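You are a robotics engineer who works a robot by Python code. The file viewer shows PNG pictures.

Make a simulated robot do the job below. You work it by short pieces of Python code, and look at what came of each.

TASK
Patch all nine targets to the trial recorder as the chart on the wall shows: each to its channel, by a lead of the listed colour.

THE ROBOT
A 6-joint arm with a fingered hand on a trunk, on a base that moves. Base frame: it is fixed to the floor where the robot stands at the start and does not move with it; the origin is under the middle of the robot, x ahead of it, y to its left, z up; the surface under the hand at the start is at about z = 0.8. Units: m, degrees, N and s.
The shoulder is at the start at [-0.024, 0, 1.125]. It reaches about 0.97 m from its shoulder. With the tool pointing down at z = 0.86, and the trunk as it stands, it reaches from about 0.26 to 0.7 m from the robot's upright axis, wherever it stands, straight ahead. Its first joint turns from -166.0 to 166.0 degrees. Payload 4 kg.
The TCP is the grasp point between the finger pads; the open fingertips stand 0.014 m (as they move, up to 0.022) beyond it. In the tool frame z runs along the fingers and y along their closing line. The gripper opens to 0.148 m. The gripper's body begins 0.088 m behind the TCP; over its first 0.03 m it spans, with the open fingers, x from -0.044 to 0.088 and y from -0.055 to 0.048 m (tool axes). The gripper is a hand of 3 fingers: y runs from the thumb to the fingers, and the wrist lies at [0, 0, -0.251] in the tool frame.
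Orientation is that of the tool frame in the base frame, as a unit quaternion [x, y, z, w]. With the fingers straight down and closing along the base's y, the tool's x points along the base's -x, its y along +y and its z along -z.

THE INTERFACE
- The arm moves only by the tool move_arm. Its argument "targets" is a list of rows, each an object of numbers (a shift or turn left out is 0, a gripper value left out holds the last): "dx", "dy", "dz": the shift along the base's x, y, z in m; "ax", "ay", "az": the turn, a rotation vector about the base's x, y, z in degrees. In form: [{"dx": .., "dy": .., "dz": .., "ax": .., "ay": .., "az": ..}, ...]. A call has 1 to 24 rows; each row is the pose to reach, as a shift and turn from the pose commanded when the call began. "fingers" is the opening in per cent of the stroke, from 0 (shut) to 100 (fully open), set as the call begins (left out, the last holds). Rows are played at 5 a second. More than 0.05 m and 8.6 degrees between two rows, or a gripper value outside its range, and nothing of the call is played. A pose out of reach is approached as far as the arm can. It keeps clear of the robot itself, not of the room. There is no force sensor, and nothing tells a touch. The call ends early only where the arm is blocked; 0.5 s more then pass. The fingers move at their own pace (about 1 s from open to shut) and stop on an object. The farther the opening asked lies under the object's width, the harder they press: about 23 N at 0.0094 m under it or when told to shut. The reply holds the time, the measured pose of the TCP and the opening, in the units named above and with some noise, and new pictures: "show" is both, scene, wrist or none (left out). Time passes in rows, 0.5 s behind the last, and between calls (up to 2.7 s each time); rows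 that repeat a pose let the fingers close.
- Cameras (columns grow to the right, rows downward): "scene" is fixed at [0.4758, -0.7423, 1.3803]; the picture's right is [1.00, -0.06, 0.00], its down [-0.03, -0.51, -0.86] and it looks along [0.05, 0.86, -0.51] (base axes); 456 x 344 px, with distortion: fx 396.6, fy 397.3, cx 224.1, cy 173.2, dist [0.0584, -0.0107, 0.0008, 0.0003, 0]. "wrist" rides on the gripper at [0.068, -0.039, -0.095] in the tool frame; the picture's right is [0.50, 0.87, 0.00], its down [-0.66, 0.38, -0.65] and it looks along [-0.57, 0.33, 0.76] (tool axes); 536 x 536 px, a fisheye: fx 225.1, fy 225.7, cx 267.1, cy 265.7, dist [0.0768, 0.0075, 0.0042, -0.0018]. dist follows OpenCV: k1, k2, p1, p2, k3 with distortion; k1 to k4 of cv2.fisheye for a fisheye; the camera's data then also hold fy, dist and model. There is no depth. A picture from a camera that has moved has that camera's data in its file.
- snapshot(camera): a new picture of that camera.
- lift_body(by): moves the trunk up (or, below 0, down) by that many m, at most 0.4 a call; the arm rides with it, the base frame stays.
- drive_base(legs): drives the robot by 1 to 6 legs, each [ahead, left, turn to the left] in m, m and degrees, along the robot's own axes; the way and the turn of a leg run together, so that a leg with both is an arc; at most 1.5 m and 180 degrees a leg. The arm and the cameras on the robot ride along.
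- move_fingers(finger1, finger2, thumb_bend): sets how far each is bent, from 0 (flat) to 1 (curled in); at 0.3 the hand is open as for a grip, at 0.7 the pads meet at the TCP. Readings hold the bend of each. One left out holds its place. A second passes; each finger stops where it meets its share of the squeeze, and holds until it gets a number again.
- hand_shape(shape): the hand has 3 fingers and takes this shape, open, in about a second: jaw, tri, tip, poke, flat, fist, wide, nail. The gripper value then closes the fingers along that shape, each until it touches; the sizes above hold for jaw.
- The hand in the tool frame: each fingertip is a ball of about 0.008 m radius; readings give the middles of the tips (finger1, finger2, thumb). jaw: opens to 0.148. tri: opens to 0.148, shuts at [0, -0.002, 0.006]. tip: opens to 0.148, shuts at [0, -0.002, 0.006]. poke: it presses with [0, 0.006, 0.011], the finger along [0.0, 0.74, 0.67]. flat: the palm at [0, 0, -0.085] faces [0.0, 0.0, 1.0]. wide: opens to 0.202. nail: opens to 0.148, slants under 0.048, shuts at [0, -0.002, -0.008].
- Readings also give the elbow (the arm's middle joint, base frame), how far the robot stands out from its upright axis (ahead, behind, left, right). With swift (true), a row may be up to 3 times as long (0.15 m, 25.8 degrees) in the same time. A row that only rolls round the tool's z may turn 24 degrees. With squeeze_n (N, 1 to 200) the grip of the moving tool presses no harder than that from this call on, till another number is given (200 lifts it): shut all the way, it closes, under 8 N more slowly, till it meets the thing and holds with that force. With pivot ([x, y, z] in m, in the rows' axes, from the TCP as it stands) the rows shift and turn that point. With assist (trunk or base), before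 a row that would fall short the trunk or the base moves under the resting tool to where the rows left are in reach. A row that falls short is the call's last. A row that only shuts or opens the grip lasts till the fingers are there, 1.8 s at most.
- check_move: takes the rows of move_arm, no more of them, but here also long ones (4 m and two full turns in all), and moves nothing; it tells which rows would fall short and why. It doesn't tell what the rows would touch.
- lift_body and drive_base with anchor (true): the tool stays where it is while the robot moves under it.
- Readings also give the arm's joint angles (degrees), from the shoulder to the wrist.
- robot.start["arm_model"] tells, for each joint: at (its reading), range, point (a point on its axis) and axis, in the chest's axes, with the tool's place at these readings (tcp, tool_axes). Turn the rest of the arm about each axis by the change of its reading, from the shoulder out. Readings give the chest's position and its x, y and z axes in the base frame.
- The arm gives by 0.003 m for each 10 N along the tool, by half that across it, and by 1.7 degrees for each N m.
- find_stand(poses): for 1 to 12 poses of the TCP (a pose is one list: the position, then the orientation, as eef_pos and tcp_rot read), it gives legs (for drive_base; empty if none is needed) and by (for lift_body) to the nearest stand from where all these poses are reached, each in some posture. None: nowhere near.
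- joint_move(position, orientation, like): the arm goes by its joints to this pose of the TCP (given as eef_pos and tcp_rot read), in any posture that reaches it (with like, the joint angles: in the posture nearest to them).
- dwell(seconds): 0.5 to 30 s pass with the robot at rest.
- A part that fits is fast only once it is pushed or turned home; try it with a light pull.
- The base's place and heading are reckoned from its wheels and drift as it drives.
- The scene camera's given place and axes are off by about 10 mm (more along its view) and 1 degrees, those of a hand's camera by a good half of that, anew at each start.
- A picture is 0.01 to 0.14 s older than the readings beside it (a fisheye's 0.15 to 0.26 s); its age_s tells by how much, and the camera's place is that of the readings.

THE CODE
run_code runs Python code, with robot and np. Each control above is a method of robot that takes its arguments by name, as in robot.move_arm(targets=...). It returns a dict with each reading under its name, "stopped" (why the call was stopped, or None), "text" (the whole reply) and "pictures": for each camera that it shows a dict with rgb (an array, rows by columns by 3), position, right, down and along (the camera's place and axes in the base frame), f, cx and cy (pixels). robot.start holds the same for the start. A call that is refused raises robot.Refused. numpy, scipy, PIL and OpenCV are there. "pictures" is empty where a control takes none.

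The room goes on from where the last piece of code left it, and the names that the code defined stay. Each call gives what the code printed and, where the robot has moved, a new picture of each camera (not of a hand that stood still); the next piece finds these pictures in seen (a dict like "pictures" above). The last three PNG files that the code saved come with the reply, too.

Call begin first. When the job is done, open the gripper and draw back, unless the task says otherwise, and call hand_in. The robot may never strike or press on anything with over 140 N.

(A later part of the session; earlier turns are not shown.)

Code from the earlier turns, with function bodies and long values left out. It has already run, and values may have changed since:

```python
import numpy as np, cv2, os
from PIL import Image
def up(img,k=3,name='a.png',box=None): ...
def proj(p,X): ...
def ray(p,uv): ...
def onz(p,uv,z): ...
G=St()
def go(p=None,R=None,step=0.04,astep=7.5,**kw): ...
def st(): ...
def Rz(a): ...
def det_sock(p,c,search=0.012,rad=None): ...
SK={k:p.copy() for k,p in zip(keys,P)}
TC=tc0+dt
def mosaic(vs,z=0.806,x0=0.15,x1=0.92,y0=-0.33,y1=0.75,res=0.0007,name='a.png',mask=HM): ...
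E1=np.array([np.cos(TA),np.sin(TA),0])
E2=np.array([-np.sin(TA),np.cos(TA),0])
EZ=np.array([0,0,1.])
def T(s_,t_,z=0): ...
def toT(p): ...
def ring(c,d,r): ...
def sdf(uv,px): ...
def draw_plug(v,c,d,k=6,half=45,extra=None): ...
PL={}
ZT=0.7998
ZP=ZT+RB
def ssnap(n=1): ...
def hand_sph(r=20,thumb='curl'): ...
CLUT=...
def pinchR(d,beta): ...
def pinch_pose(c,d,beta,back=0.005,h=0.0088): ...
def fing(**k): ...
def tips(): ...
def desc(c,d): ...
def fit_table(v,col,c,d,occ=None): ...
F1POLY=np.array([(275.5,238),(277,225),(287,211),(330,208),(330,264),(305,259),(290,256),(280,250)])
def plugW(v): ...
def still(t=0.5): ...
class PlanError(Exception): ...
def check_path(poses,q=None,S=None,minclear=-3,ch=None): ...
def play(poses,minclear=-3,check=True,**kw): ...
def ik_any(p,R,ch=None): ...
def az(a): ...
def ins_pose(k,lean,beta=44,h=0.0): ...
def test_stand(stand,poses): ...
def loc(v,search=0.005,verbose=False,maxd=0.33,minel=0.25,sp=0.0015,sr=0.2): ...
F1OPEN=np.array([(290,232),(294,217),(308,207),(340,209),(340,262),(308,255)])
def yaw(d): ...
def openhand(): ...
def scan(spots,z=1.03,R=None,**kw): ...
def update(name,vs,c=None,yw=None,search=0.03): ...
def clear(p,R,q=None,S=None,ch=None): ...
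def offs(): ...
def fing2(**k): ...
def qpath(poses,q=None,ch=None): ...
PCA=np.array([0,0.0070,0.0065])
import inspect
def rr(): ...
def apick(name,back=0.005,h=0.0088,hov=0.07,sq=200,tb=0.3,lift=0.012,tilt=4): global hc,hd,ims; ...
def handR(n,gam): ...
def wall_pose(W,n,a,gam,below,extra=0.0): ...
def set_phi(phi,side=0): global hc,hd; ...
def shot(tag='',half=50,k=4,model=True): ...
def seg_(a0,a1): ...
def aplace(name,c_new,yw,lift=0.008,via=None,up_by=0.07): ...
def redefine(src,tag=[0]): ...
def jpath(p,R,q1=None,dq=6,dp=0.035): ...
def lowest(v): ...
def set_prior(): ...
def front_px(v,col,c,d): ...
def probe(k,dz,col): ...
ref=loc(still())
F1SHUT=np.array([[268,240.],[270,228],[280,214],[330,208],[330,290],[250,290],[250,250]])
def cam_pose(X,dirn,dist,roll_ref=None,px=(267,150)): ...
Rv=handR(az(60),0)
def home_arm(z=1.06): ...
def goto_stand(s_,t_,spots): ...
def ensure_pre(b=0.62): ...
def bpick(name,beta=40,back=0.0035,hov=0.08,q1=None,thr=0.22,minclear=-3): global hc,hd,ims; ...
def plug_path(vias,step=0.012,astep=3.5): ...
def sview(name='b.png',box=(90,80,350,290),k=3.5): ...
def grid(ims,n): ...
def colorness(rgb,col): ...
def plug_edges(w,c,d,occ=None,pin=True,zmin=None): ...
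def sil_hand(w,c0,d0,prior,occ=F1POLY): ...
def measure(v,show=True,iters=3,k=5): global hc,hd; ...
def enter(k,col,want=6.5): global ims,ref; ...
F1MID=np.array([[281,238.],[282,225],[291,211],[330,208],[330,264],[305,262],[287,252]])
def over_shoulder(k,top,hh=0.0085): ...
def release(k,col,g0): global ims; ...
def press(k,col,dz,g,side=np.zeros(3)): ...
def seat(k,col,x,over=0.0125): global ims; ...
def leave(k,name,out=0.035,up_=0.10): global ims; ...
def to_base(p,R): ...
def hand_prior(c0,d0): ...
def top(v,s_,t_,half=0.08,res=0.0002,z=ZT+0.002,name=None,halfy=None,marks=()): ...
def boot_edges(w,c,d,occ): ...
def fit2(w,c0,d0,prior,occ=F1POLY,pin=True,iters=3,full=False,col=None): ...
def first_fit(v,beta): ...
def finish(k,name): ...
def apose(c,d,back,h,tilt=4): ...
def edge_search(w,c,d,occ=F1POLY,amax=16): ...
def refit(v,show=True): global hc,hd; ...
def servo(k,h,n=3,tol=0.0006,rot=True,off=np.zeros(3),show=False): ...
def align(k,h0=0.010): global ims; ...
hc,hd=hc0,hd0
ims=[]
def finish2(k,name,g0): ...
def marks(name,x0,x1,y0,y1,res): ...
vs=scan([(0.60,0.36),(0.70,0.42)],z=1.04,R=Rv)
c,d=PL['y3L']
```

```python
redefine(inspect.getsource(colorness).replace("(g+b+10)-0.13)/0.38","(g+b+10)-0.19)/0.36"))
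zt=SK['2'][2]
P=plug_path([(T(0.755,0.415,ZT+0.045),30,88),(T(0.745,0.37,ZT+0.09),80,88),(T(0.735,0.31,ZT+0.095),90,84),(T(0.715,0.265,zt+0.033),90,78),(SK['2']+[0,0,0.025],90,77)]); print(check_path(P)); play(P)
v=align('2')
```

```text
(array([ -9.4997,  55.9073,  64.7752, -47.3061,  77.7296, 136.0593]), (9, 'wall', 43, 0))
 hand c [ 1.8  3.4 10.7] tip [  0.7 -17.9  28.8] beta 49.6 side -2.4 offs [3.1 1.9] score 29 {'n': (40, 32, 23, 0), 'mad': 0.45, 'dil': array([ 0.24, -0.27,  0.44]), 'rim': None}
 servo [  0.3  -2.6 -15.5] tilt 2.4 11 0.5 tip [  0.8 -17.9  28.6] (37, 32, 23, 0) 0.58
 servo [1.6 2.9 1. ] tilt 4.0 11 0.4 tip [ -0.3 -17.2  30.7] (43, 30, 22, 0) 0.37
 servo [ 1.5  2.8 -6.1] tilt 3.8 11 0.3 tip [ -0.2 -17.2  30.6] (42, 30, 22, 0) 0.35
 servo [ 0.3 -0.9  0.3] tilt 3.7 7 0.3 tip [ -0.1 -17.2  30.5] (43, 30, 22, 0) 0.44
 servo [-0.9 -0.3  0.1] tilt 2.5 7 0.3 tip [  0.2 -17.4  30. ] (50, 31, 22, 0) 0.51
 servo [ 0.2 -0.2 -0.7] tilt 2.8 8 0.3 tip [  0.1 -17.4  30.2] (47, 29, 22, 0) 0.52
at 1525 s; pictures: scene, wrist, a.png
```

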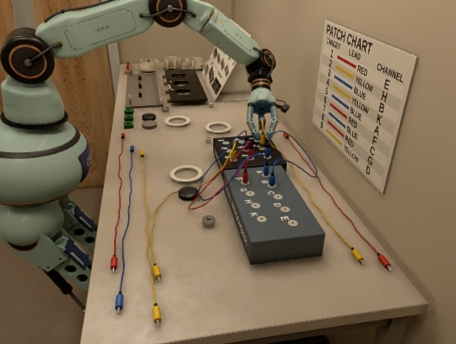

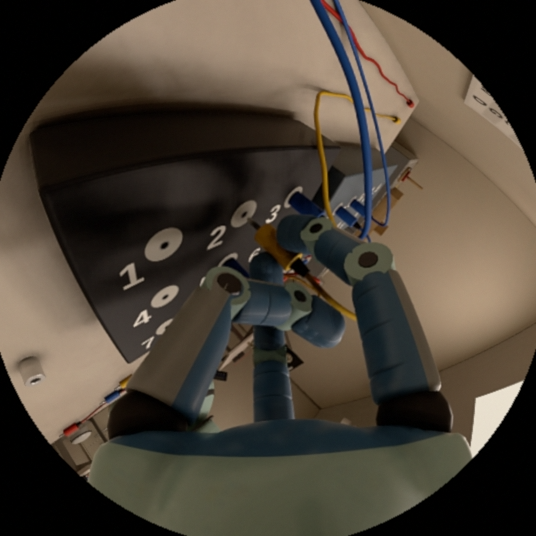

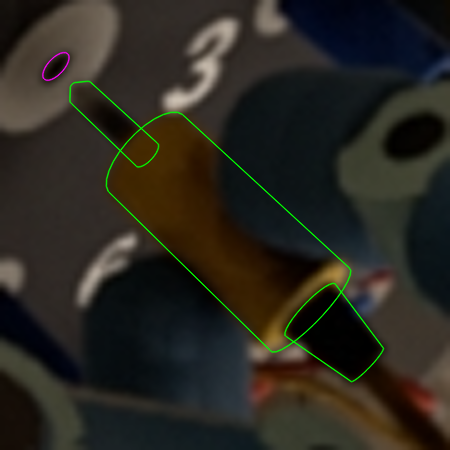

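```python
print(finish('2','y3L'))
```

```text
tip [-0.1  0.3  1.7] lag 0.1 across -0.0 depth -1.8 7 0.2
  tip [0.7 0.2 0.6] lag 0.1 across 0.0 depth -0.6 7 0.3
  tip [ 0.6  0.2 -1.5] lag -0.1 across -0.2 depth 1.6 6 0.3
  tip [ 0.6  0.  -2.4] lag 0.1 across -0.1 depth 2.2 6 0.2
  tip [ 1.1  0.7 -3.4] lag 0.7 across 0.1 depth 2.8 5 0.1
  tip [ 1.1  0.2 -4.4] lag 1.0 across 0.0 depth 3.4 5 0.1
  tip [ 1.   0.4 -6.1] lag 1.1 across 0.2 depth 5.0 4 0.2
  tip [ 1.   0.8 -7.6] lag 1.7 across 0.3 depth 5.9 3 0.1
  tip [ 1.1  0.8 -8.5] lag 1.8 across 0.4 depth 6.6 3 0.0
 held gap 6.3 [-2.5 -0.3] 0.17
 free gap 6.4 [ 0.3 -0.4] 0.1
  shoulder err [ 0.4 -4.  21.3] 5
  shoulder err [-0.2 -0.2 -0.4] 10
  closed, tips [-0.1  1.6 10.1] [ 8.3  3.4  6.2 -9.3  2.6  5.9]
  gap 6.6 [-4.  0.] 0.06 tips [ 0.1 -1.9  8.9] sep 18 10
  gap 5.6 [-0. -4.] 0.07 tips [-0.9  1.8  7.6] sep 17 9
  gap 5.0 [-5. -0.] 0.07 tips [ 0.7 -2.1  5.8] sep 18 9
  gap 4.4 [-1. -4.] 0.07 tips [-0.5 -0.1  5.5] sep 16 8
  gap 1.5 [-1. -1.] 0.06 tips [0.7 0.4 3.3] sep 16 6
  gap 1.1 [ 0. -2.] 0.07 tips [-0.9 -1.5  3. ] sep 18 8
  gap 0.9 [-1. -3.] 0.07 tips [-0.7 -2.1  4.1] sep 17 8
  gap 0.8 [-0. -2.] 0.07 tips [-0.1 -1.5  3.5] sep 17 8
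 free gap 1.2 [-1.  -3.5] 0.11
True
at 1557 s; pictures: scene, wrist, c.png
```

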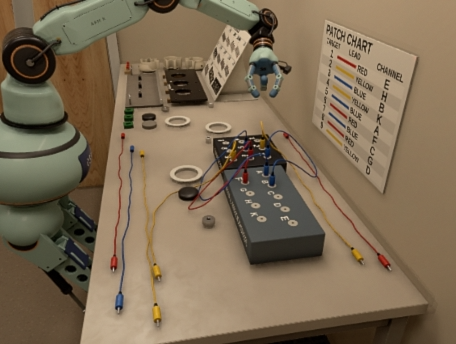

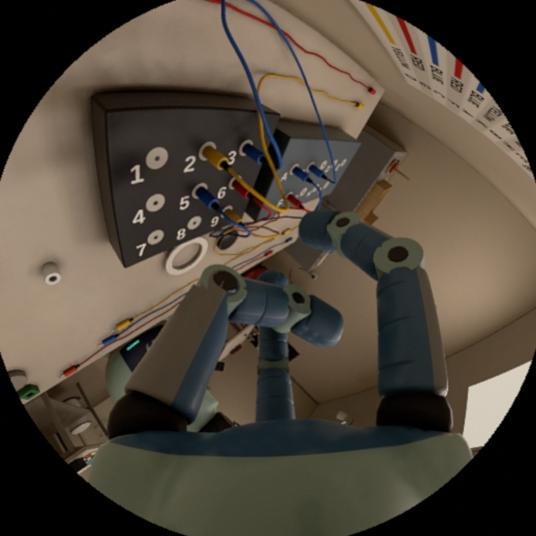

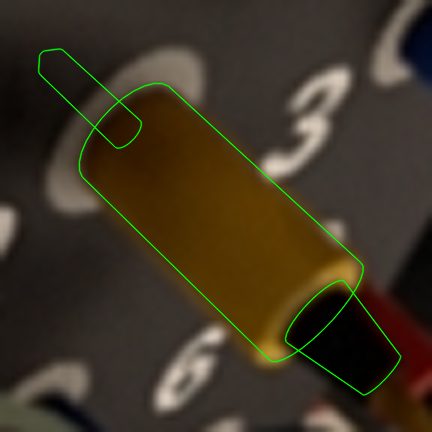

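```python
src=inspect.getsource(seat).replace("-np.clip(m[:2],-0.0025,0.0025)*0.7","-np.clip(m[:2],-0.0025,0.0025)*0.45").replace("-np.clip(m[:2],-0.002,0.002)*0.4","-np.clip(m[:2],-0.002,0.002)*0.2"); redefine(src)
def rake(name,dist,gam=22,shift=0.0,behind=0.0185,b=0.68,q1=None):
    c,d=PL[name]; G.cur=name; R=handR(E1,-gam); m=np.array([0,0.006,0.006]); pb=np.r_[(c+E1*behind+E2*shift)[:2],ZT+0.0092]; p=pb-R@m
    ensure_pre(b); play(jpath(p+[0,0,0.12]-E1*0.04,R,q1)); go(p+[0,0,0.025],R,step=0.02); v=still(); v2=still()
    o=fit_table(v,name[0],c,d,lambda px:sdf(F1SHUT,px)<1); print(' refit',np.round((o[0]-c)*1e3,1),np.round(o[2:],2)); ims=[draw_plug(v,c,d,k=3,half=50)]
    err=(v['tcp']+v2['tcp'])/2-G.p
    if o[2]<0.2 and np.linalg.norm(o[0]-c)<0.004: p=p+(o[0]-c)
    go(p-err,R,step=0.005,minclear=-4); v=still(); ims.append(draw_plug(v,c,d,k=3,half=50)); print(' at',np.round((v['tcp']-p)*1e3,1),np.round(tips()[:2].ravel()*1e3,1))
    go(G.p-E1*(dist+behind-0.0145),step=0.004); v=still(1.5); ims.append(draw_plug(v,c-E1*dist,d,k=3,half=50)); up(grid(ims,3),1,'a.png')
    go(G.p+E1*0.003+[0,0,0.02],step=0.006,check=False); go(G.p+[0,0,0.07]); PL[name]=(c-E1*dist,d)
go(T(0.66,0.40,1.03)); play(jpath(T(0.68,0.42,1.0),handR(E1,-15)))
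rake('r3L',0.042,shift=-0.002); go(G.p-E1*0.06+[0,0,0.02]); v=still(2); update('r3L',[v],search=0.045)
```

```text
refit [0.2 1.4 0. ] [0.11 0.1 ]
 at [-0.6  0.8  0.5] [ 10.7   5.9   6.4 -10.2   5.3   6.3]
r3L [0.7355 0.4993] st [0.7903 0.4072] 103.5 0.11
at 1580 s; pictures: scene, wrist, a.png
```

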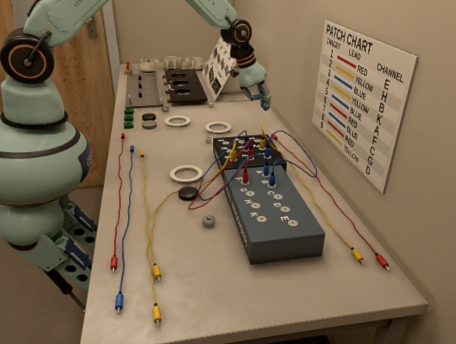

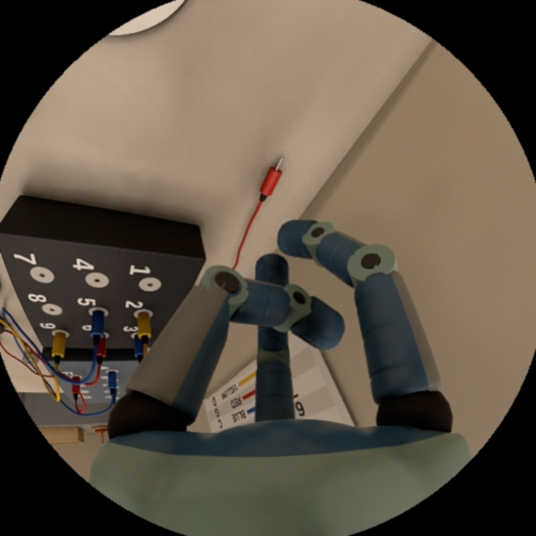

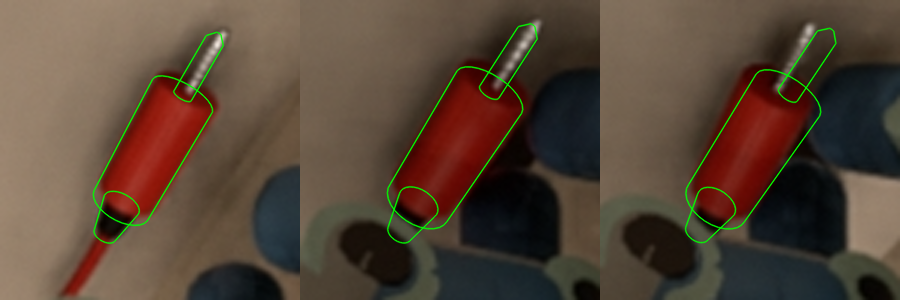

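```python
c,d=PL['r3L']; G.cur='r3L'; G.dyaw=-8
for tl in (-5,-15,-25):
    p,R=apose(c,d,0.002,0.0092,tl); q,e=ik_any(p,R); print(tl,np.round(q),round(e,4),clear(p,R,q,hand_sph(23,'curl')))
v=apick('r3L',back=0.002,h=0.0092,lift=0.005,tilt=-15,tb=1.0,b0=0.62,hov=0.10); G.dyaw=0
aplace('r3L',T(0.725,0.465),89,lift=0.006,via=-E1*0.06+E2*0.015,up_by=0.12)
v=still(2); update('r3L',[v],search=0.04)
c,d=PL['r3L']; p,R=pinch_pose(c,d,45,0.0035); q,e=ik_any(p,R); print(np.round(q),round(e,4),clear(p,R,q,hand_sph(23,'curl')))
```

```text
-5 [ -5.  69.  39.   5.  64. -86.] 0.0 {'table': (20, 7), 'wall': (20, 40), 'tar': (43, 43), 'P2': (89, 43)}
-15 [ -1.  69.  41.  17.  63. -95.] 0.0 {'table': (21, 7), 'wall': (21, 40), 'tar': (29, 43), 'P2': (70, 43)}
-25 [   2.   71.   40.   28.   65. -104.] 0.0 {'tar': (14, 43), 'table': (21, 7), 'wall': (22, 40), 'P2': (52, 43)}
 fit [0.7368 0.4981 0.8063] 104.8 [0.14 0.28] 1
 at [ 0.1 -0.6 -1.2] [0.16 0.52] [ 20.1  12.5   5.6 -19.1  11.    5.8]
   0.63 [ 19.1  10.9   5.4 -18.   10.7   5.9]
   0.66 [ 13.    8.1   5.2 -12.8   7.5   5.8]
 closed c [ 3.1  6.9 11.5] tip [-4.8 32.9 18.5] beta -75.0 side -16.3 [14.6  9.   7.7 -8.7  3.9  5.3] offs (np.float64(-4.7), np.float64(1.7))
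 lifted [16.   6.5  7.9 -9.1  4.6  6.1]
r3L [0.664  0.5501] st [0.7254 0.4662] 101.5 0.1
[ 3. 65. 60. 51. 66. 53.] 0.0 {'table': (7, 7), 'tar': (29, 36), 'wall': (45, 43), 'c4': (54, 19)}
at 1609 s; pictures: scene, wrist, a.png
```

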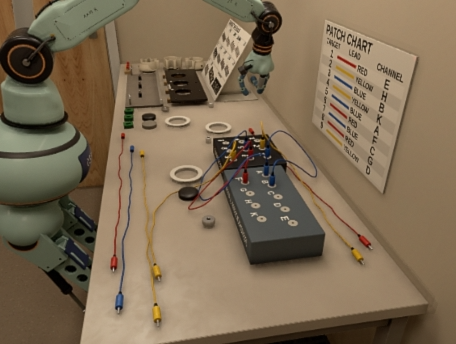

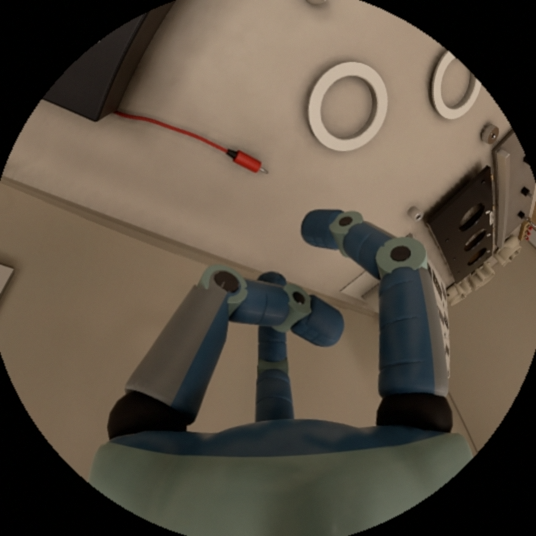

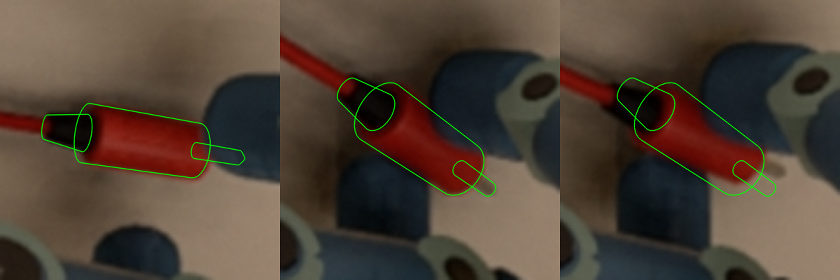

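```python
v=bpick('r3L',46,hov=0.10); Image.open('a.png').save('b.png')
zt=SK['1'][2]
P=plug_path([(T(0.73,0.45,ZT+0.045),30,92),(T(0.73,0.39,ZT+0.085),80,90),(T(0.715,0.33,zt+0.035),90,88),(SK['1']+[0,0,0.025],90,88)]); print(check_path(P)); play(P)
v=align('1')
```

```text
approach 2 [ 0.3 -0.1  0.4] [0.14 0.27]
 down 2.4:0.01 1.1:0.03 0.4:0.40
 before closing x 0.6 [ 17.    9.2   5.9 -15.7   9.4   5.7]
 closed c [-0.7  5.1 13.5] tip [  0.7 -15.1  32.9] beta 46.1 side 2.8 [ 10.8   3.5   7.9 -11.5   4.1   6.3] offs (np.float64(5.5), np.float64(3.5)) 0.13
 hand c [ 1.1  3.3 11.1] tip [  0.8 -17.7  29.7] beta 48.3 side -0.7 offs [3.  2.8] score 39 {'n': (41, 32, 22, 0), 'mad': 0.11, 'dil': array([ 0.38, -0.18,  0.71]), 'rim': None}
 tips [ 12.4   3.5   7.6 -11.8   3.2   6.5]
(array([-15.1053,  53.9213,  69.4162, -49.8178,  75.1787, 132.5623]), (32, 'table', 7, 0))
 hand c [ 0.9  3.  12.1] tip [ -0.5 -17.3  31.4] beta 46.3 side -2.8 offs [3.7 3.6] score 31 {'n': (46, 25, 22, 10), 'mad': 0.22, 'dil': array([0.23, 0.23, 0.66]), 'rim': -0.4}
 servo [  2.2   0.1 -14. ] tilt 3.2 8 0.2 tip [ -0.5 -17.1  31.5] (46, 25, 22, 10) 0.21
 servo [0.1 0.8 0.5] tilt 0.0 4 0.2 tip [ -0.4 -17.1  31.6] (42, 30, 22, 10) 0.28
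 servo [ 0.1  0.7 -6.3] tilt 0.0 4 0.2 tip [ -0.3 -17.2  31.6] (43, 29, 22, 10) 0.28
 servo [-0.6 -1.5 -1.5] tilt 0.0 3 0.1 tip [ -0.5 -16.9  31.8] (50, 29, 19, 10) 0.23
 servo [-0.2  1.2  0.6] tilt 0.9 2 0.0 tip [ -0.5 -16.7  31.9] (47, 29, 22, 10) 0.28
  few marks
 servo [-0.4 -0.1 -0.4] tilt 0.6 2 0.0 tip [ -0.5 -16.8  31.8] (50, 29, 20, 10) 0.24
  few marks
at 1648 s; pictures: scene, wrist, b.png, a.png
```

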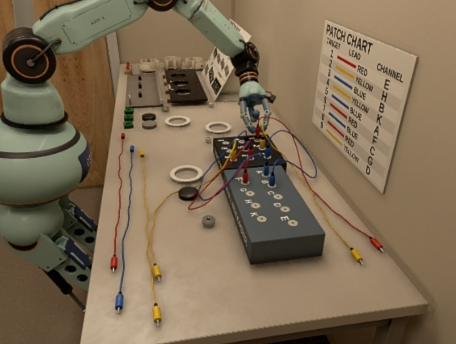

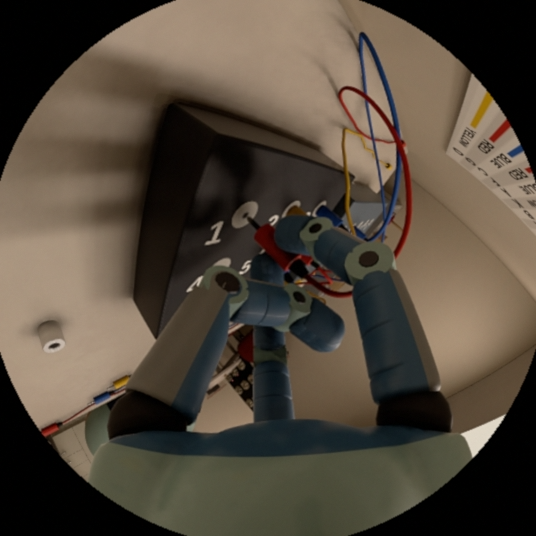

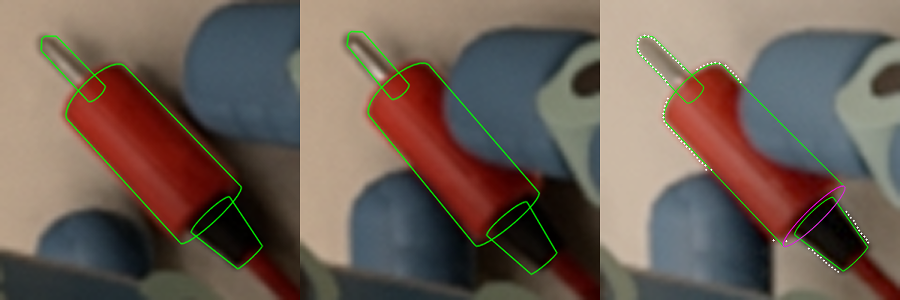

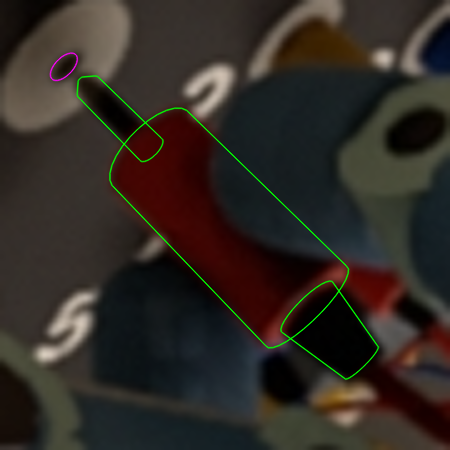

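```python
print('ref at 2',det_sock(ref,SK['2'],0.005)[1]*1e3,ref['loc'])
es=[]
for i in range(5):
    v=loc(still()); tip,dw=plugW(v); r_=det_sock(v,SK['1'],0.005)[1]; es.append(SK['1']+[0,0,0.003]-tip); print(np.round(es[-1]*1e3,1),v['loc'],round(r_*1e3,3),np.round(v['dx'][:3]*1e3,1))
print(np.round(np.mean(es,0)*1e3,1),np.round(ray(v,proj(v,SK['1'])),2))
```

```text
ref at 2 10.401229377660886 ["'7", '4', "'4", "'3", '2', "'2", '1', "'1"]
Traceback (most recent call last):
  File "code153", line 4, in <module>
    v=loc(still()); tip,dw=plugW(v); r_=det_sock(v,SK['1'],0.005)[1]; es.append(SK['1']+[0,0,0.003]-tip); print(np.round(es[-1]*1e3,1),v['loc'],round(r_*1e3,3),np.round(v['dx'][:3]*1e3,1))
                                        ~~~~~~~~~~~~~~~~~~~~~~~~~^^^
TypeError: 'NoneType' object is not subscriptable
at 1649 s; pictures: scene, wrist
```

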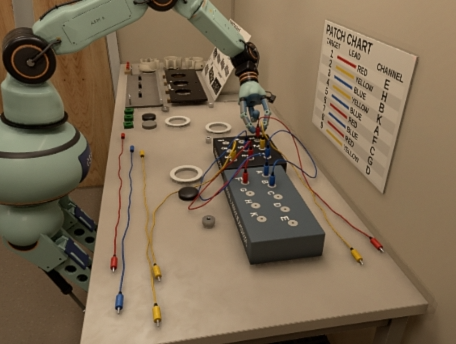

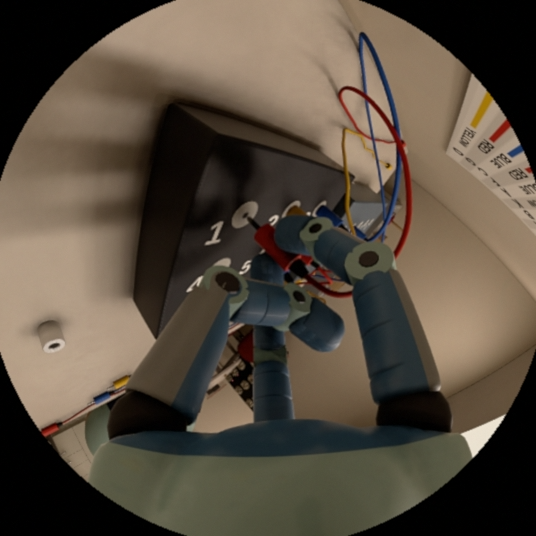

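```python
_loc0=loc; G.br=[]; G.bc=[]; G.free=True
def loc(v,**kw):
    if kw: return _loc0(v,**kw)
    pr=v['position'].copy(); pc=v['cp']+v['cR']@TC; w=_loc0(dict(v))
    if len(w['loc'])>=6 and w['locres']<0.7:
        if G.free: G.br=(G.br+[w['position']-pr])[-6:]; G.bc=(G.bc+[w['position']-pc])[-6:]
        v.update(w); return v
    if len(G.br)>=2:
        a=pr+np.mean(G.br,0); b=pc+np.mean(G.bc,0); v['position']=(a+b)/2 if G.free else np.r_[(a+b)[:2]/2,a[2]]; v['tcp']=v['position']-v['Rt']@TC
    return _loc0(v,sp=0.0012)
def align(k,h0=0.010,hb=0.022):
    global ims
    ims=[]; G.br=[]; G.bc=[]; G.free=True; v=loc(still()); refit(v,show=False); servo(k,hb,n=1,tol=0.0015); G.br=[]; G.bc=[]
    for i in range(4): loc(still())
    print(' bias',len(G.br),np.round(np.mean(G.br,0)*1e3,1) if G.br else None,np.round(np.std(G.bc,0)*1e3,1) if G.br else None)
    servo(k,h0,n=1,tol=0.0015); v=servo(k,0.003,n=4,rot=False)
    up(draw_plug(v,v['Rt']@hc+v['tcp'],v['Rt']@hd,k=5,half=45,extra=[ring(SK[k],EZ,0.0022)]),1,'a.png'); return v
redefine(inspect.getsource(enter).replace("prev=-9; ims=[]; ref=loc(still());","prev=-9; ims=[]; ref=loc(still()); G.free=False;"))
redefine(inspect.getsource(leave).replace("col=name[0]; ims=[];","col=name[0]; ims=[]; G.free=True;").replace("DONE[k]=name[:2];","DONE[k]=name[:2]; G.br=[]; G.bc=[];"))
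redefine(inspect.getsource(servo).replace("        if len(v['loc'])<3: print('  few marks')\n",""))
go(G.p+[0,0,0.02],step=0.008); v=align('1')
```

```text
hand c [ 0.9  3.2 12.1] tip [ -0.6 -16.8  31.7] beta 45.5 side -3.1 offs [3.9 3.5] score 29 {'n': (49, 22, 21, 10), 'mad': 0.3, 'dil': array([0.31, 0.14, 0.91]), 'rim': -0.3}
 servo [0.3 0.4 0.1] tilt 0.9 7 0.2 tip [ -0.6 -16.8  31.7] (51, 23, 21, 10) 0.29
 bias 4 [-0.  -0.8 -0.5] [0. 0. 0.]
 servo [  0.3   0.4 -11.9] tilt 0.9 7 0.2 tip [ -0.6 -16.8  31.7] (51, 24, 21, 10) 0.27
 servo [ 0.5  1.  -0.4] tilt 0.9 5 0.3 tip [ -0.6 -16.7  31.8] (50, 29, 22, 10) 0.21
 servo [ 0.2  0.3 -7.3] tilt 0.5 4 0.2 tip [ -0.3 -17.2  31.6] (52, 29, 22, 10) 0.32
 servo [-0.1  0.3 -0.8] tilt 0.2 2 0.1 tip [ -0.3 -17.   31.7] (44, 29, 21, 10) 0.23
at 1656 s; pictures: scene, wrist, a.png
```

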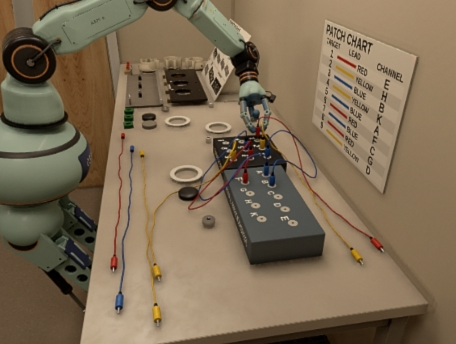

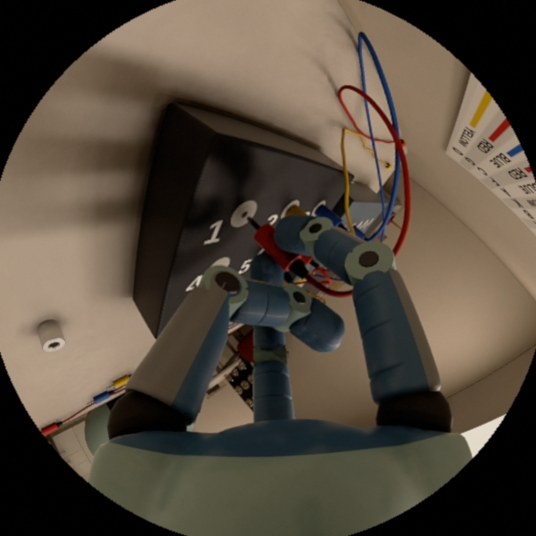

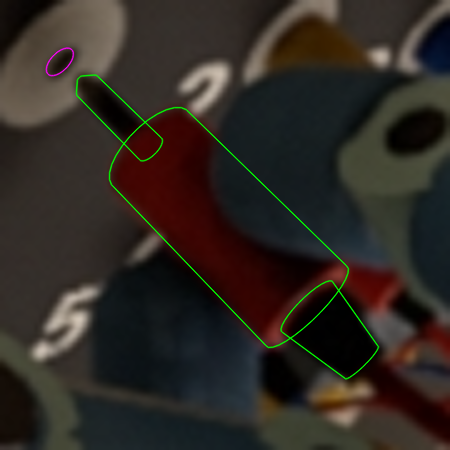

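```python
print(finish('1','r3L'))
```

```text
tip [-0.1 -0.6  1.5] lag -0.0 across -0.0 depth -1.5 1 0.0
  tip [ 0.2 -0.1  0.9] lag -0.0 across -0.0 depth -0.8 1 0.0
  tip [-0.1 -0.6 -1.5] lag -0.0 across -0.0 depth 1.5 1 0.0
  tip [ 0.1 -0.3 -2.2] lag 0.2 across -0.0 depth 2.0 1 0.0
  tip [-0.4 -0.5 -3.7] lag 0.5 across 0.1 depth 3.2 1 0.0
  tip [-0.4 -0.1 -4.8] lag 0.9 across 0.3 depth 4.0 1 0.0
  tip [ 0.2 -0.2 -5.9] lag 1.3 across 0.2 depth 4.6 1 0.0
  tip [-0.   0.5 -7.6] lag 1.5 across 0.4 depth 6.1 1 0.0
  tip [-0.3  0.5 -9.1] lag 1.9 across 0.5 depth 7.1 1 0.0
 held gap 6.7 [1.6 1. ] 0.18
 free gap 7.0 [1.  2.7] 0.12
  shoulder err [ 1.4 -3.9 20.3] 1
  shoulder err [-0.5  0.1 -0.2] 3
  closed, tips [ 0.1 -0.2  9. ] [ 8.1  3.5  6.6 -7.7  2.9  7.1]
  gap 7.3 [-2. -2.] 0.08 tips [-1.  -1.8  8.8] sep 16 3
  gap 6.4 [-3. -5.] 0.08 tips [0.4 0.8 8.2] sep 17 3
  gap 5.8 [-2. -7.] 0.08 tips [ 0.5 -0.4  4.9] sep 17 2
  gap 5.4 [-3. -7.] 0.08 tips [ 1.2 -0.6  4.4] sep 18 2
  gap 4.7 [-4. -3.] 0.08 tips [ 2.2 -2.2  4.7] sep 19 2
  gap 3.2 [-0. -8.] 0.07 tips [-1.7 -1.6  4.2] sep 17 1
  gap 1.1 [-2. -6.] 0.07 tips [-0.  -0.   4.3] sep 19 1
  gap 1.3 [-0. -7.] 0.07 tips [-1.7 -1.4  3.3] sep 18 1
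  gap 1.3 [-1. -7.] 0.07 tips [-1.1 -2.4  3.2] sep 18 1
 free gap 0.7 [ 1.  -0.3] 0.12
True
at 1690 s; pictures: scene, wrist, c.png
```

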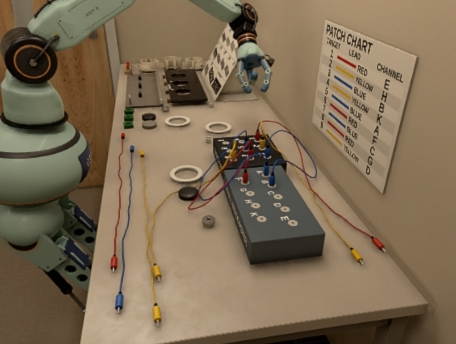

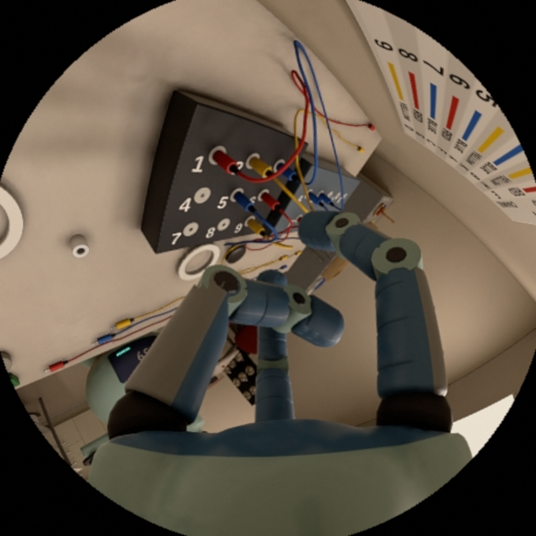

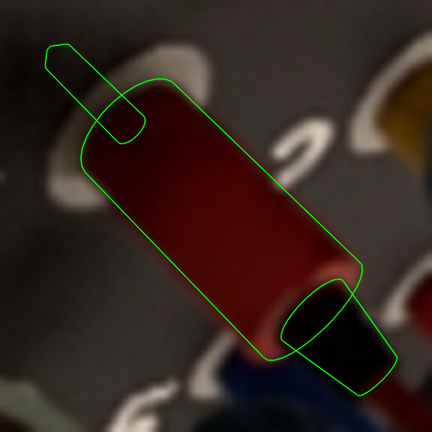

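```python
poses={n:pinch_pose(*PL[n],44,0.0035) for n in ('r1L','b1L','y1L')}
for k,a in (('8',100),('4',100),('7',100)): poses[k]=ins_pose(k,az(a),48,-0.014); poses[k+'hi']=ins_pose(k,az(a),48,0.18)
G.cur=None
for st_ in ((0.0,0.36),(-0.04,0.36)): print(st_); test_stand(st_,poses)
```

```text
(0.0, 0.36)
   r1L [  8.  42. 137.  89.  46. -10.]  r1L (3, 9)
   b1L [ 24.  43. 128.  68.  49.   0.]  y1L (-3, 6)
   y1L [ 27.  45. 119.  58.  54.   8.]  y1L (3, 19)
   8 [ -6.  53.  81. -64.  57. 132.]  tar (9, 9)
   8hi [ -6.  34.  81. -55.  67. 113.]  P5 (160, 9)
   4 [-10.  61.  63. -57.  65. 123.]  tar (9, 9)
   4hi [-11.  44.  62. -52.  76. 109.]  wall (148, 43)
   7 [-11.  54.  79. -60.  61. 132.]  tar (9, 9)
   7hi [-12.  36.  78. -53.  72. 116.]  P5 (169, 9)
(-0.04, 0.36)
   r1L [  7.  43. 131.  84.  47.  -1.]  r1L (3, 9)
   b1L [ 21.  44. 122.  66.  51.   7.]  y1L (-3, 6)
   y1L [ 25.  47. 112.  56.  56.  14.]  y1L (3, 19)
   8 [ -6.  58.  69. -60.  60. 124.]  tar (9, 9)
   8hi [ -6.  41.  69. -53.  70. 108.]  P5 (160, 9)
   4 [-10.  68.  46. -54.  70. 115.]  tar (9, 9)
   4hi [-10.  53.  45. -50.  80. 102.]  wall (148, 43)
   7 [-11.  59.  66. -58.  64. 125.]  tar (9, 9)
   7hi [-11.  42.  66. -52.  75. 110.]  P5 (169, 9)
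at 1690 s; pictures: none, as the robot has not moved
```

```python
go(G.p+[0,0,0.04]); play(jpath(T(0.55,0.42,1.06),Rv))
v=goto_stand(-0.01,0.36,[(0.56,0.33),(0.55,0.27)])
vs=scan([(0.40,0.44)],z=1.02,R=Rv)
for n in ('r1L','b1L','y1L'): update(n,vs,search=0.03)
play(jpath(T(0.36,0.48,0.98),pinchR(az(90),70)))
v=bpick('r1L',44); st()
```

```text
drove None [-0.0052  0.367  -0.0001] 0.46588579472834896 [-0.0985, 0.3461, 1.1301]
loc 8'87'7 [-2.2 -1.  -0.3] [ 0.21  0.02 -0.  ] 0.04
loc '98'87'7 [-0.   1.5 -0.3] [ 0.08  0.03 -0.27] 0.11
W [-6.1  7.7 -0.8] 0.14
r1L [0.2156 0.5316] st [0.278  0.5018] 96.8 0.1
b1L [0.2594 0.4298] st [0.3093 0.3955] 95.9 0.09
y1L [0.2956 0.3931] st [0.3408 0.3547] 98.0 0.12
 approach 2 [ 0.9 -0.9  0.8] [0.14 0.09]
 down 2.3:0.01 1.3:0.01 0.4:0.01 -0.4:0.02 -1.1:1.76
 before closing x 0.3 [ 15.7   9.2   5.7 -15.4   8.7   6.2]
 closed c [ 0.8  5.4 10.4] tip [  1.  -14.1  30.5] beta 44.1 side 0.4 [ 13.4   7.1   7.4 -12.6   7.6   7. ] offs (np.float64(0.8), np.float64(3.7)) 0.14
 hand c [ 0.4  3.  10.9] tip [  0.3 -17.7  29.7] beta 47.7 side -0.2 offs [3.1 2.8] score 33 {'n': (47, 32, 22, 0), 'mad': 0.12, 'dil': array([ 0.47, -0.01,  0.67]), 'rim': None}
 tips [ 11.6   3.    6.  -12.5   2.9   7.4]
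t 1729.4 pos [0.2232, 0.5239, 0.8361] err mm [-1.1  0.3 -0.6] deg [-0.11 -0.18  0.26] w 0.0379 bend [0.67, 0.67, 1.0] q [7.4, 39.1, 0.0, 137.4, 86.9, 46.6, -5.6]
at 1729 s; pictures: scene, wrist, a.png
```

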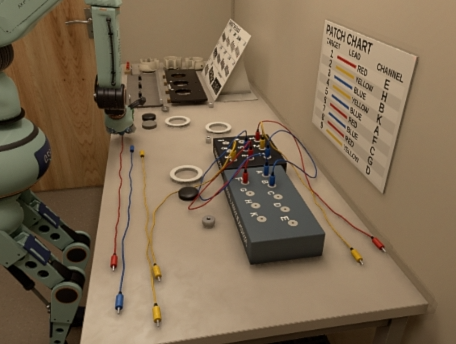

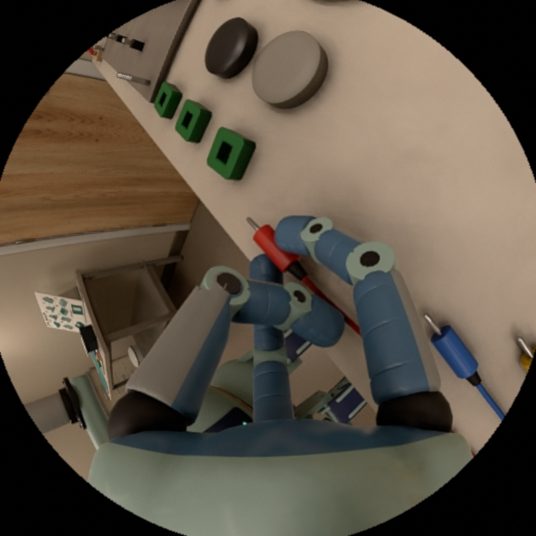

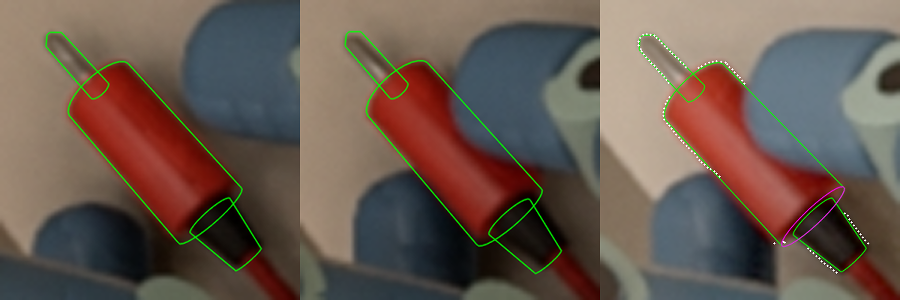

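```python
zt=SK['8'][2]
P=plug_path([(T(0.30,0.47,ZT+0.05),15,90),(T(0.36,0.39,ZT+0.12),35,90),(T(0.45,0.31,ZT+0.15),75,94),(T(0.55,0.28,ZT+0.135),90,98),(T(0.59,0.26,zt+0.04),90,100),(SK['8']+[0,0,0.025],90,101)]); print(check_path(P)); play(P)
v=align('8')
```

```text
(array([ -5.9275,  48.0875,  81.2001, -61.5791,  57.9324, 126.5755]), (31, 'P5', 9, 47))
 hand c [ 0.3  2.6 11.6] tip [ -0.1 -17.8  30.8] beta 46.8 side -0.8 offs [2.9 3.9] score 30 {'n': (35, 24, 22, 12), 'mad': 0.28, 'dil': array([-0.01,  0.09,  0.8 ]), 'rim': -0.33}
 servo [ 0.6  1.3 -1.7] tilt 1.9 11 0.6 tip [ -0.1 -17.5  31. ] (41, 28, 22, 12) 0.38
 servo [ 0.6  1.  -0.2] tilt 1.5 11 0.5 tip [ -0.5 -16.7  31.7] (46, 20, 22, 11) 0.21
 bias 4 [ 1.3 -1.1  0.9] [0. 0. 0.]
 servo [  0.6   0.5 -12.1] tilt 0.9 11 0.6 tip [ -0.4 -17.   31.4] (43, 22, 22, 11) 0.21
 servo [-0.5 -1.2  0. ] tilt 1.0 10 0.6 tip [  0.1 -17.8  31. ] (38, 31, 22, 11) 0.27
 servo [-0.5 -1.2 -7. ] tilt 0.6 10 0.7 tip [  0.1 -17.8  31. ] (34, 31, 22, 12) 0.28
 servo [ 0.6  0.1 -0.1] tilt 0.6 9 0.6 tip [  0.  -17.7  31.1] (39, 31, 21, 12) 0.32
 servo [-0.5  0.2 -0.1] tilt 0.5 8 0.7 tip [  0.1 -17.6  31.1] (42, 31, 20, 12) 0.46
at 1754 s; pictures: scene, wrist, a.png
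```

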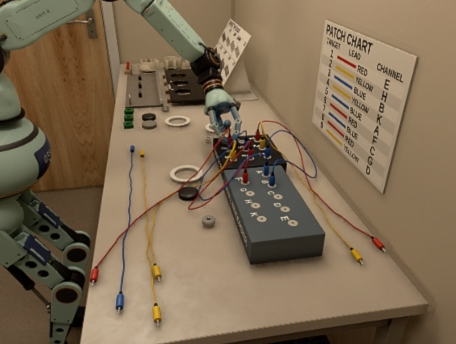

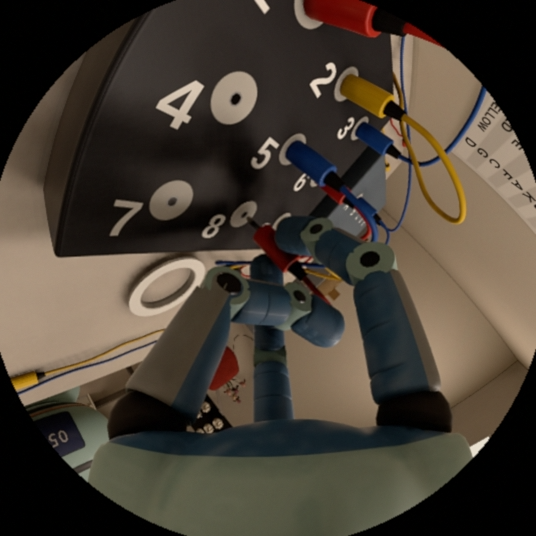

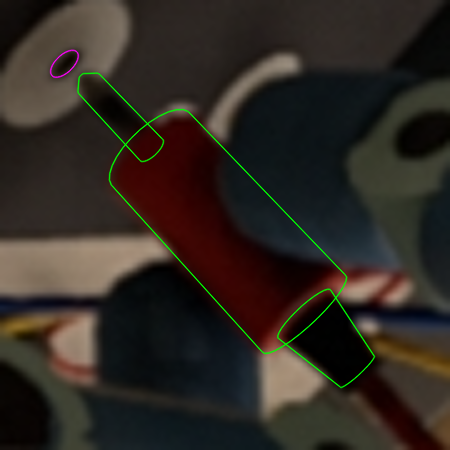

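```python
sc=ssnap(); print(toT(onz(sc,np.array([95,275.]),ZP)))
print(finish('8','r1L'))
```

```text
[[ 0.2456 -0.1669  0.8063]]
  tip [ 0.5 -0.2  2.1] lag -0.1 across -0.0 depth -2.0 9 0.6
  tip [ 0.5 -0.2  0.1] lag -0.1 across 0.0 depth 0.1 9 0.6
  tip [ 0.6 -0.2 -0.9] lag -0.1 across 0.0 depth 1.0 7 0.6
  tip [ 0.4 -0.3 -2.8] lag 0.1 across -0.1 depth 2.7 9 0.5
  tip [ 0.2 -0.3 -3.9] lag 0.5 across 0.1 depth 3.3 9 0.6
  tip [ 0.  -0.1 -5.1] lag 0.9 across 0.4 depth 4.2 7 0.7
  tip [ 0.6  0.1 -5.9] lag 1.3 across 0.3 depth 4.6 8 0.6
  tip [ 0.2  0.4 -8. ] lag 1.6 across 0.4 depth 6.4 9 0.5
  tip [ 0.1  0.4 -8.8] lag 1.8 across 0.6 depth 7.0 6 0.3
 held gap 6.4 [0.5 5.2] 0.14
 free gap 6.6 [-0.7  6.4] 0.13
  shoulder err [ 1.2 -4.5 20.4] 8
  shoulder err [ 0.2 -0.   0.4] 9
  closed, tips [ 0.4 -0.9  9. ] [ 9.2  2.8  6.6 -7.7  3.8  6.3]
  gap 6.0 [ 1. -1.] 0.09 tips [ 0.  -1.6  9.2] sep 18 9
  gap 5.4 [ 1. -2.] 0.09 tips [ 0.2 -1.4  8.5] sep 18 9
  gap 5.1 [ 1. -2.] 0.08 tips [ 0.2 -1.1  7.6] sep 18 9
  gap 4.4 [ 1. -2.] 0.08 tips [-0.2 -2.3  7.2] sep 17 9
  gap 1.7 [ 2. -2.] 0.07 tips [-0.3 -1.8  7. ] sep 17 9
  gap 1.0 [ 2. -2.] 0.08 tips [ 0.3 -1.8  6.5] sep 16 9
  gap 0.9 [ 2. -2.] 0.08 tips [ 0.1 -2.2  6.3] sep 17 9
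  gap 0.9 [ 0. -1.] 0.07 tips [ 0.4 -2.3  5.1] sep 17 9
 free gap 0.5 [0.6 1.8] 0.13
True
at 1786 s; pictures: scene, wrist, c.png
```

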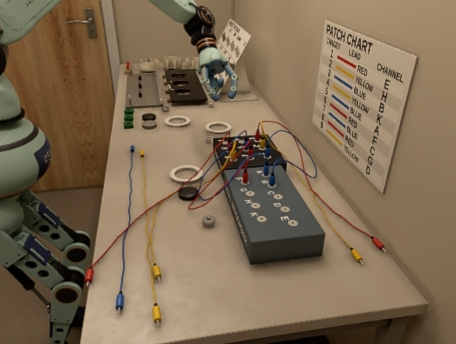

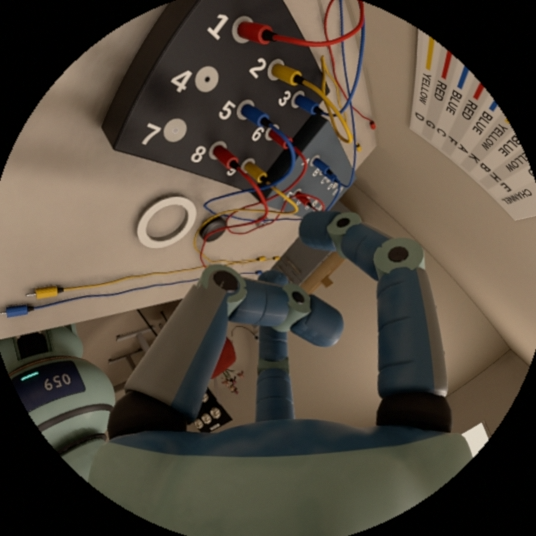

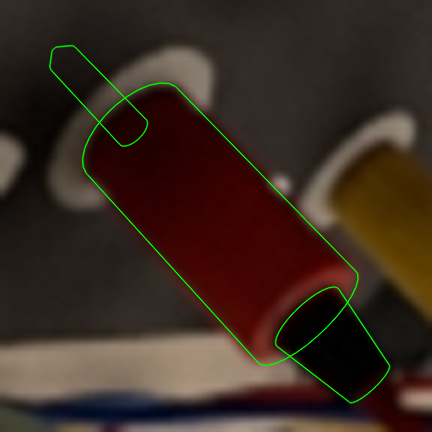

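```python
go(G.p+[0,0,0.03]); Rr=pinchR(az(-105),80); G.cur='r1R'
P=jpath(T(0.45,0.30,1.05),Rv); play(P); P=jpath(T(0.25,-0.15,0.93),Rr); print(check_path(P)); play(P); v=still()
update('r1R',[v],c=T(0.236,-0.168),yw=-100,search=0.04); top(v,0.25,-0.15,0.08,0.0003,z=ZT,name='a.png'); st()
```

```text
(array([  58.8826,   37.3772,   91.2267,   -1.3104,   40.6169, -132.4505]), (131, 'table', 7, 17))
r1R [ 0.2504 -0.1343] st [ 0.2324 -0.1635] -85.8 0.1
t 1798.0 pos [0.2729, -0.1272, 0.929] err mm [ 0.9  0.  -1.8] deg [ 0.11 -0.02  0.17] w 0.0367 bend [0.61, 0.61, 1.0] q [58.9, 37.5, 0.0, 91.3, -1.0, 40.5, -132.9]
at 1798 s; pictures: scene, wrist, a.png
```

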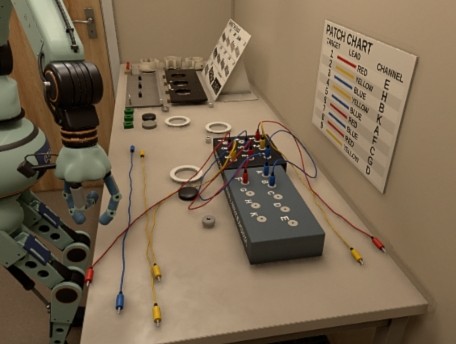

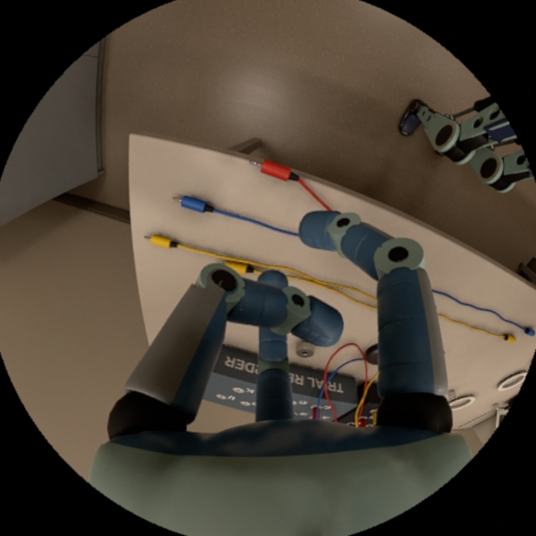

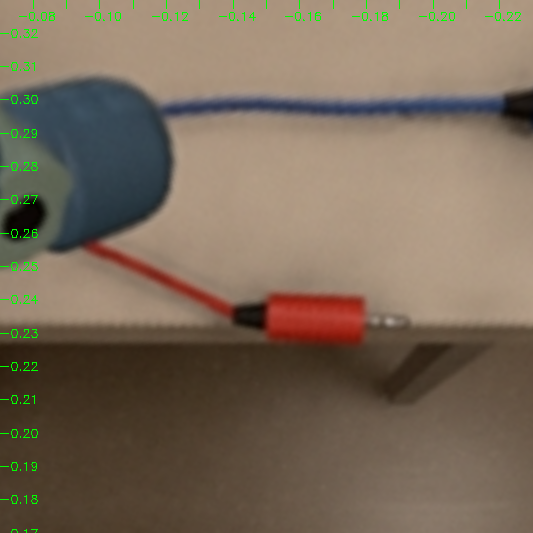

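```python
c,d=PL['r1R']; R=pinchR(d,85); p=np.r_[(c-d*0.002)[:2],ZT+0.0092]-R@PCA; fing2(finger1=0.605,finger2=0.605)
go(p+[0,0,0.02],R,step=0.02); v=still(); o=fit_table(v,'r',c,d,lambda px:sdf(F1OPEN,px)<1); print(np.round((o[0]-c)*1e3,1),np.round(o[2:],2)); ims=[draw_plug(v,*o[:2],k=3,half=50)]
if o[2]>0.22 or np.linalg.norm(o[0]-c)>0.006: up(ims[0],2,'a.png'); raise PlanError('moved')
c,d=o[:2]; p=np.r_[(c-d*0.002)[:2],ZT+0.0095]-R@PCA-(v['tcp']-G.p)
go(p+E1*0.002,R,step=0.005,check=False); go(G.p+E1*0.022,step=0.003,check=False); v=still(1)
o=fit_table(v,'r',c+E1*0.016,d,lambda px:sdf(F1OPEN,px)<1); print(np.round(toT(o[0]),4),yaw(o[1]),np.round(o[2:],2)); ims.append(draw_plug(v,*o[:2],k=3,half=50)); up(grid(ims,2),1,'a.png')
```

```text
[ 1.1 -2.   0. ] [0.09 0.15]
[ 0.2445 -0.1706  0.8063] -100.44851207594196 [0.11 0.1 ]
at 1805 s; pictures: scene, wrist, a.png
```

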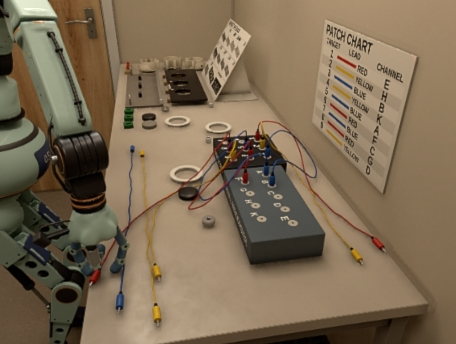

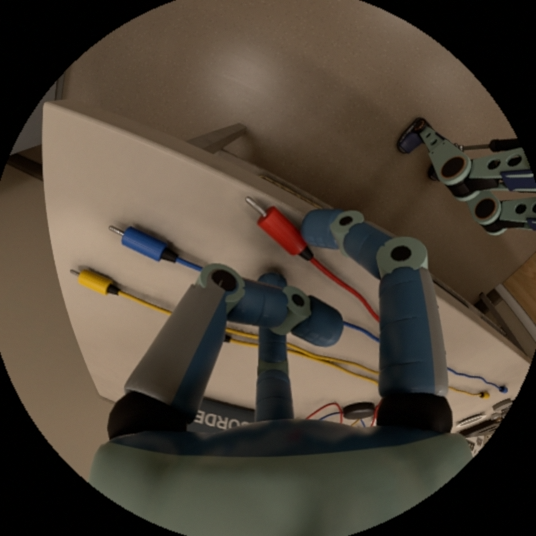

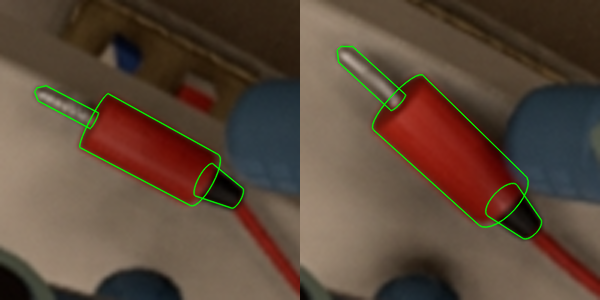

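```python
c,d=o[:2]; R=pinchR(d,85); err=v['tcp']-G.p; p=np.r_[(c-d*0.002)[:2],ZT+0.009]-R@PCA-err
go(p+R[:,0]*-0.005,R,step=0.003,astep=3,check=False); fing(finger1=0.625,finger2=0.625); v=still()
o=fit_table(v,'r',c,d,lambda px:sdf(F1MID,px)<1); c,d=o[:2]; print(np.round(toT(c),4),yaw(d),np.round(o[2:],2)); R=pinchR(d,85); p=np.r_[(c-d*0.002)[:2],ZT+0.009]-R@PCA-(v['tcp']-G.p)
go(p,R,step=0.003,astep=3,check=False); fing(finger1=0.65,finger2=0.65); fing(finger1=0.72,finger2=0.72); v=still()
o=fit_table(v,'r',c,d,lambda px:sdf(F1POLY,px)<0.5); hc=(o[0]-v['tcp'])@v['Rt']; hd=o[1]@v['Rt']; print(desc(hc,hd),np.round(tips()[:2].ravel()*1e3,1),offs())
up(draw_plug(v,*o[:2],k=3,half=50),1,'a.png')
if tips()[0,0]-tips()[1,0]>0.021:
    go(G.p+E1*0.025+[0,0,0.004],step=0.004,check=False); go(G.p+E1*0.03+[0,0,0.05],step=0.008); go(G.p+E1*0.06+[0,0,0.04]+E2*0.01,step=0.008); print(tips()[:2,0]); st()
```

```text
[ 0.2429 -0.1698  0.8063] -98.65062481008081 [ 0.1  -0.09]
c [ 0.6  1.  11. ] tip [  0.6 -26.9  13.4] beta 85.2 side 0.0 [ 10.8   4.1   7.1 -12.7   4.7   7. ] (np.float64(3.7), np.float64(3.7))
[ 0.0111 -0.0117]
t 1817.6 pos [0.3789, -0.1296, 0.9126] err mm [-0.4  0.3  0.6] deg [ 0.17 -0.05  0.07] w 0.0387 bend [0.68, 0.67, 1.0] q [52.7, 50.7, 0.0, 66.3, 2.5, 55.6, -128.3]
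at 1818 s; pictures: scene, wrist, a.png
```

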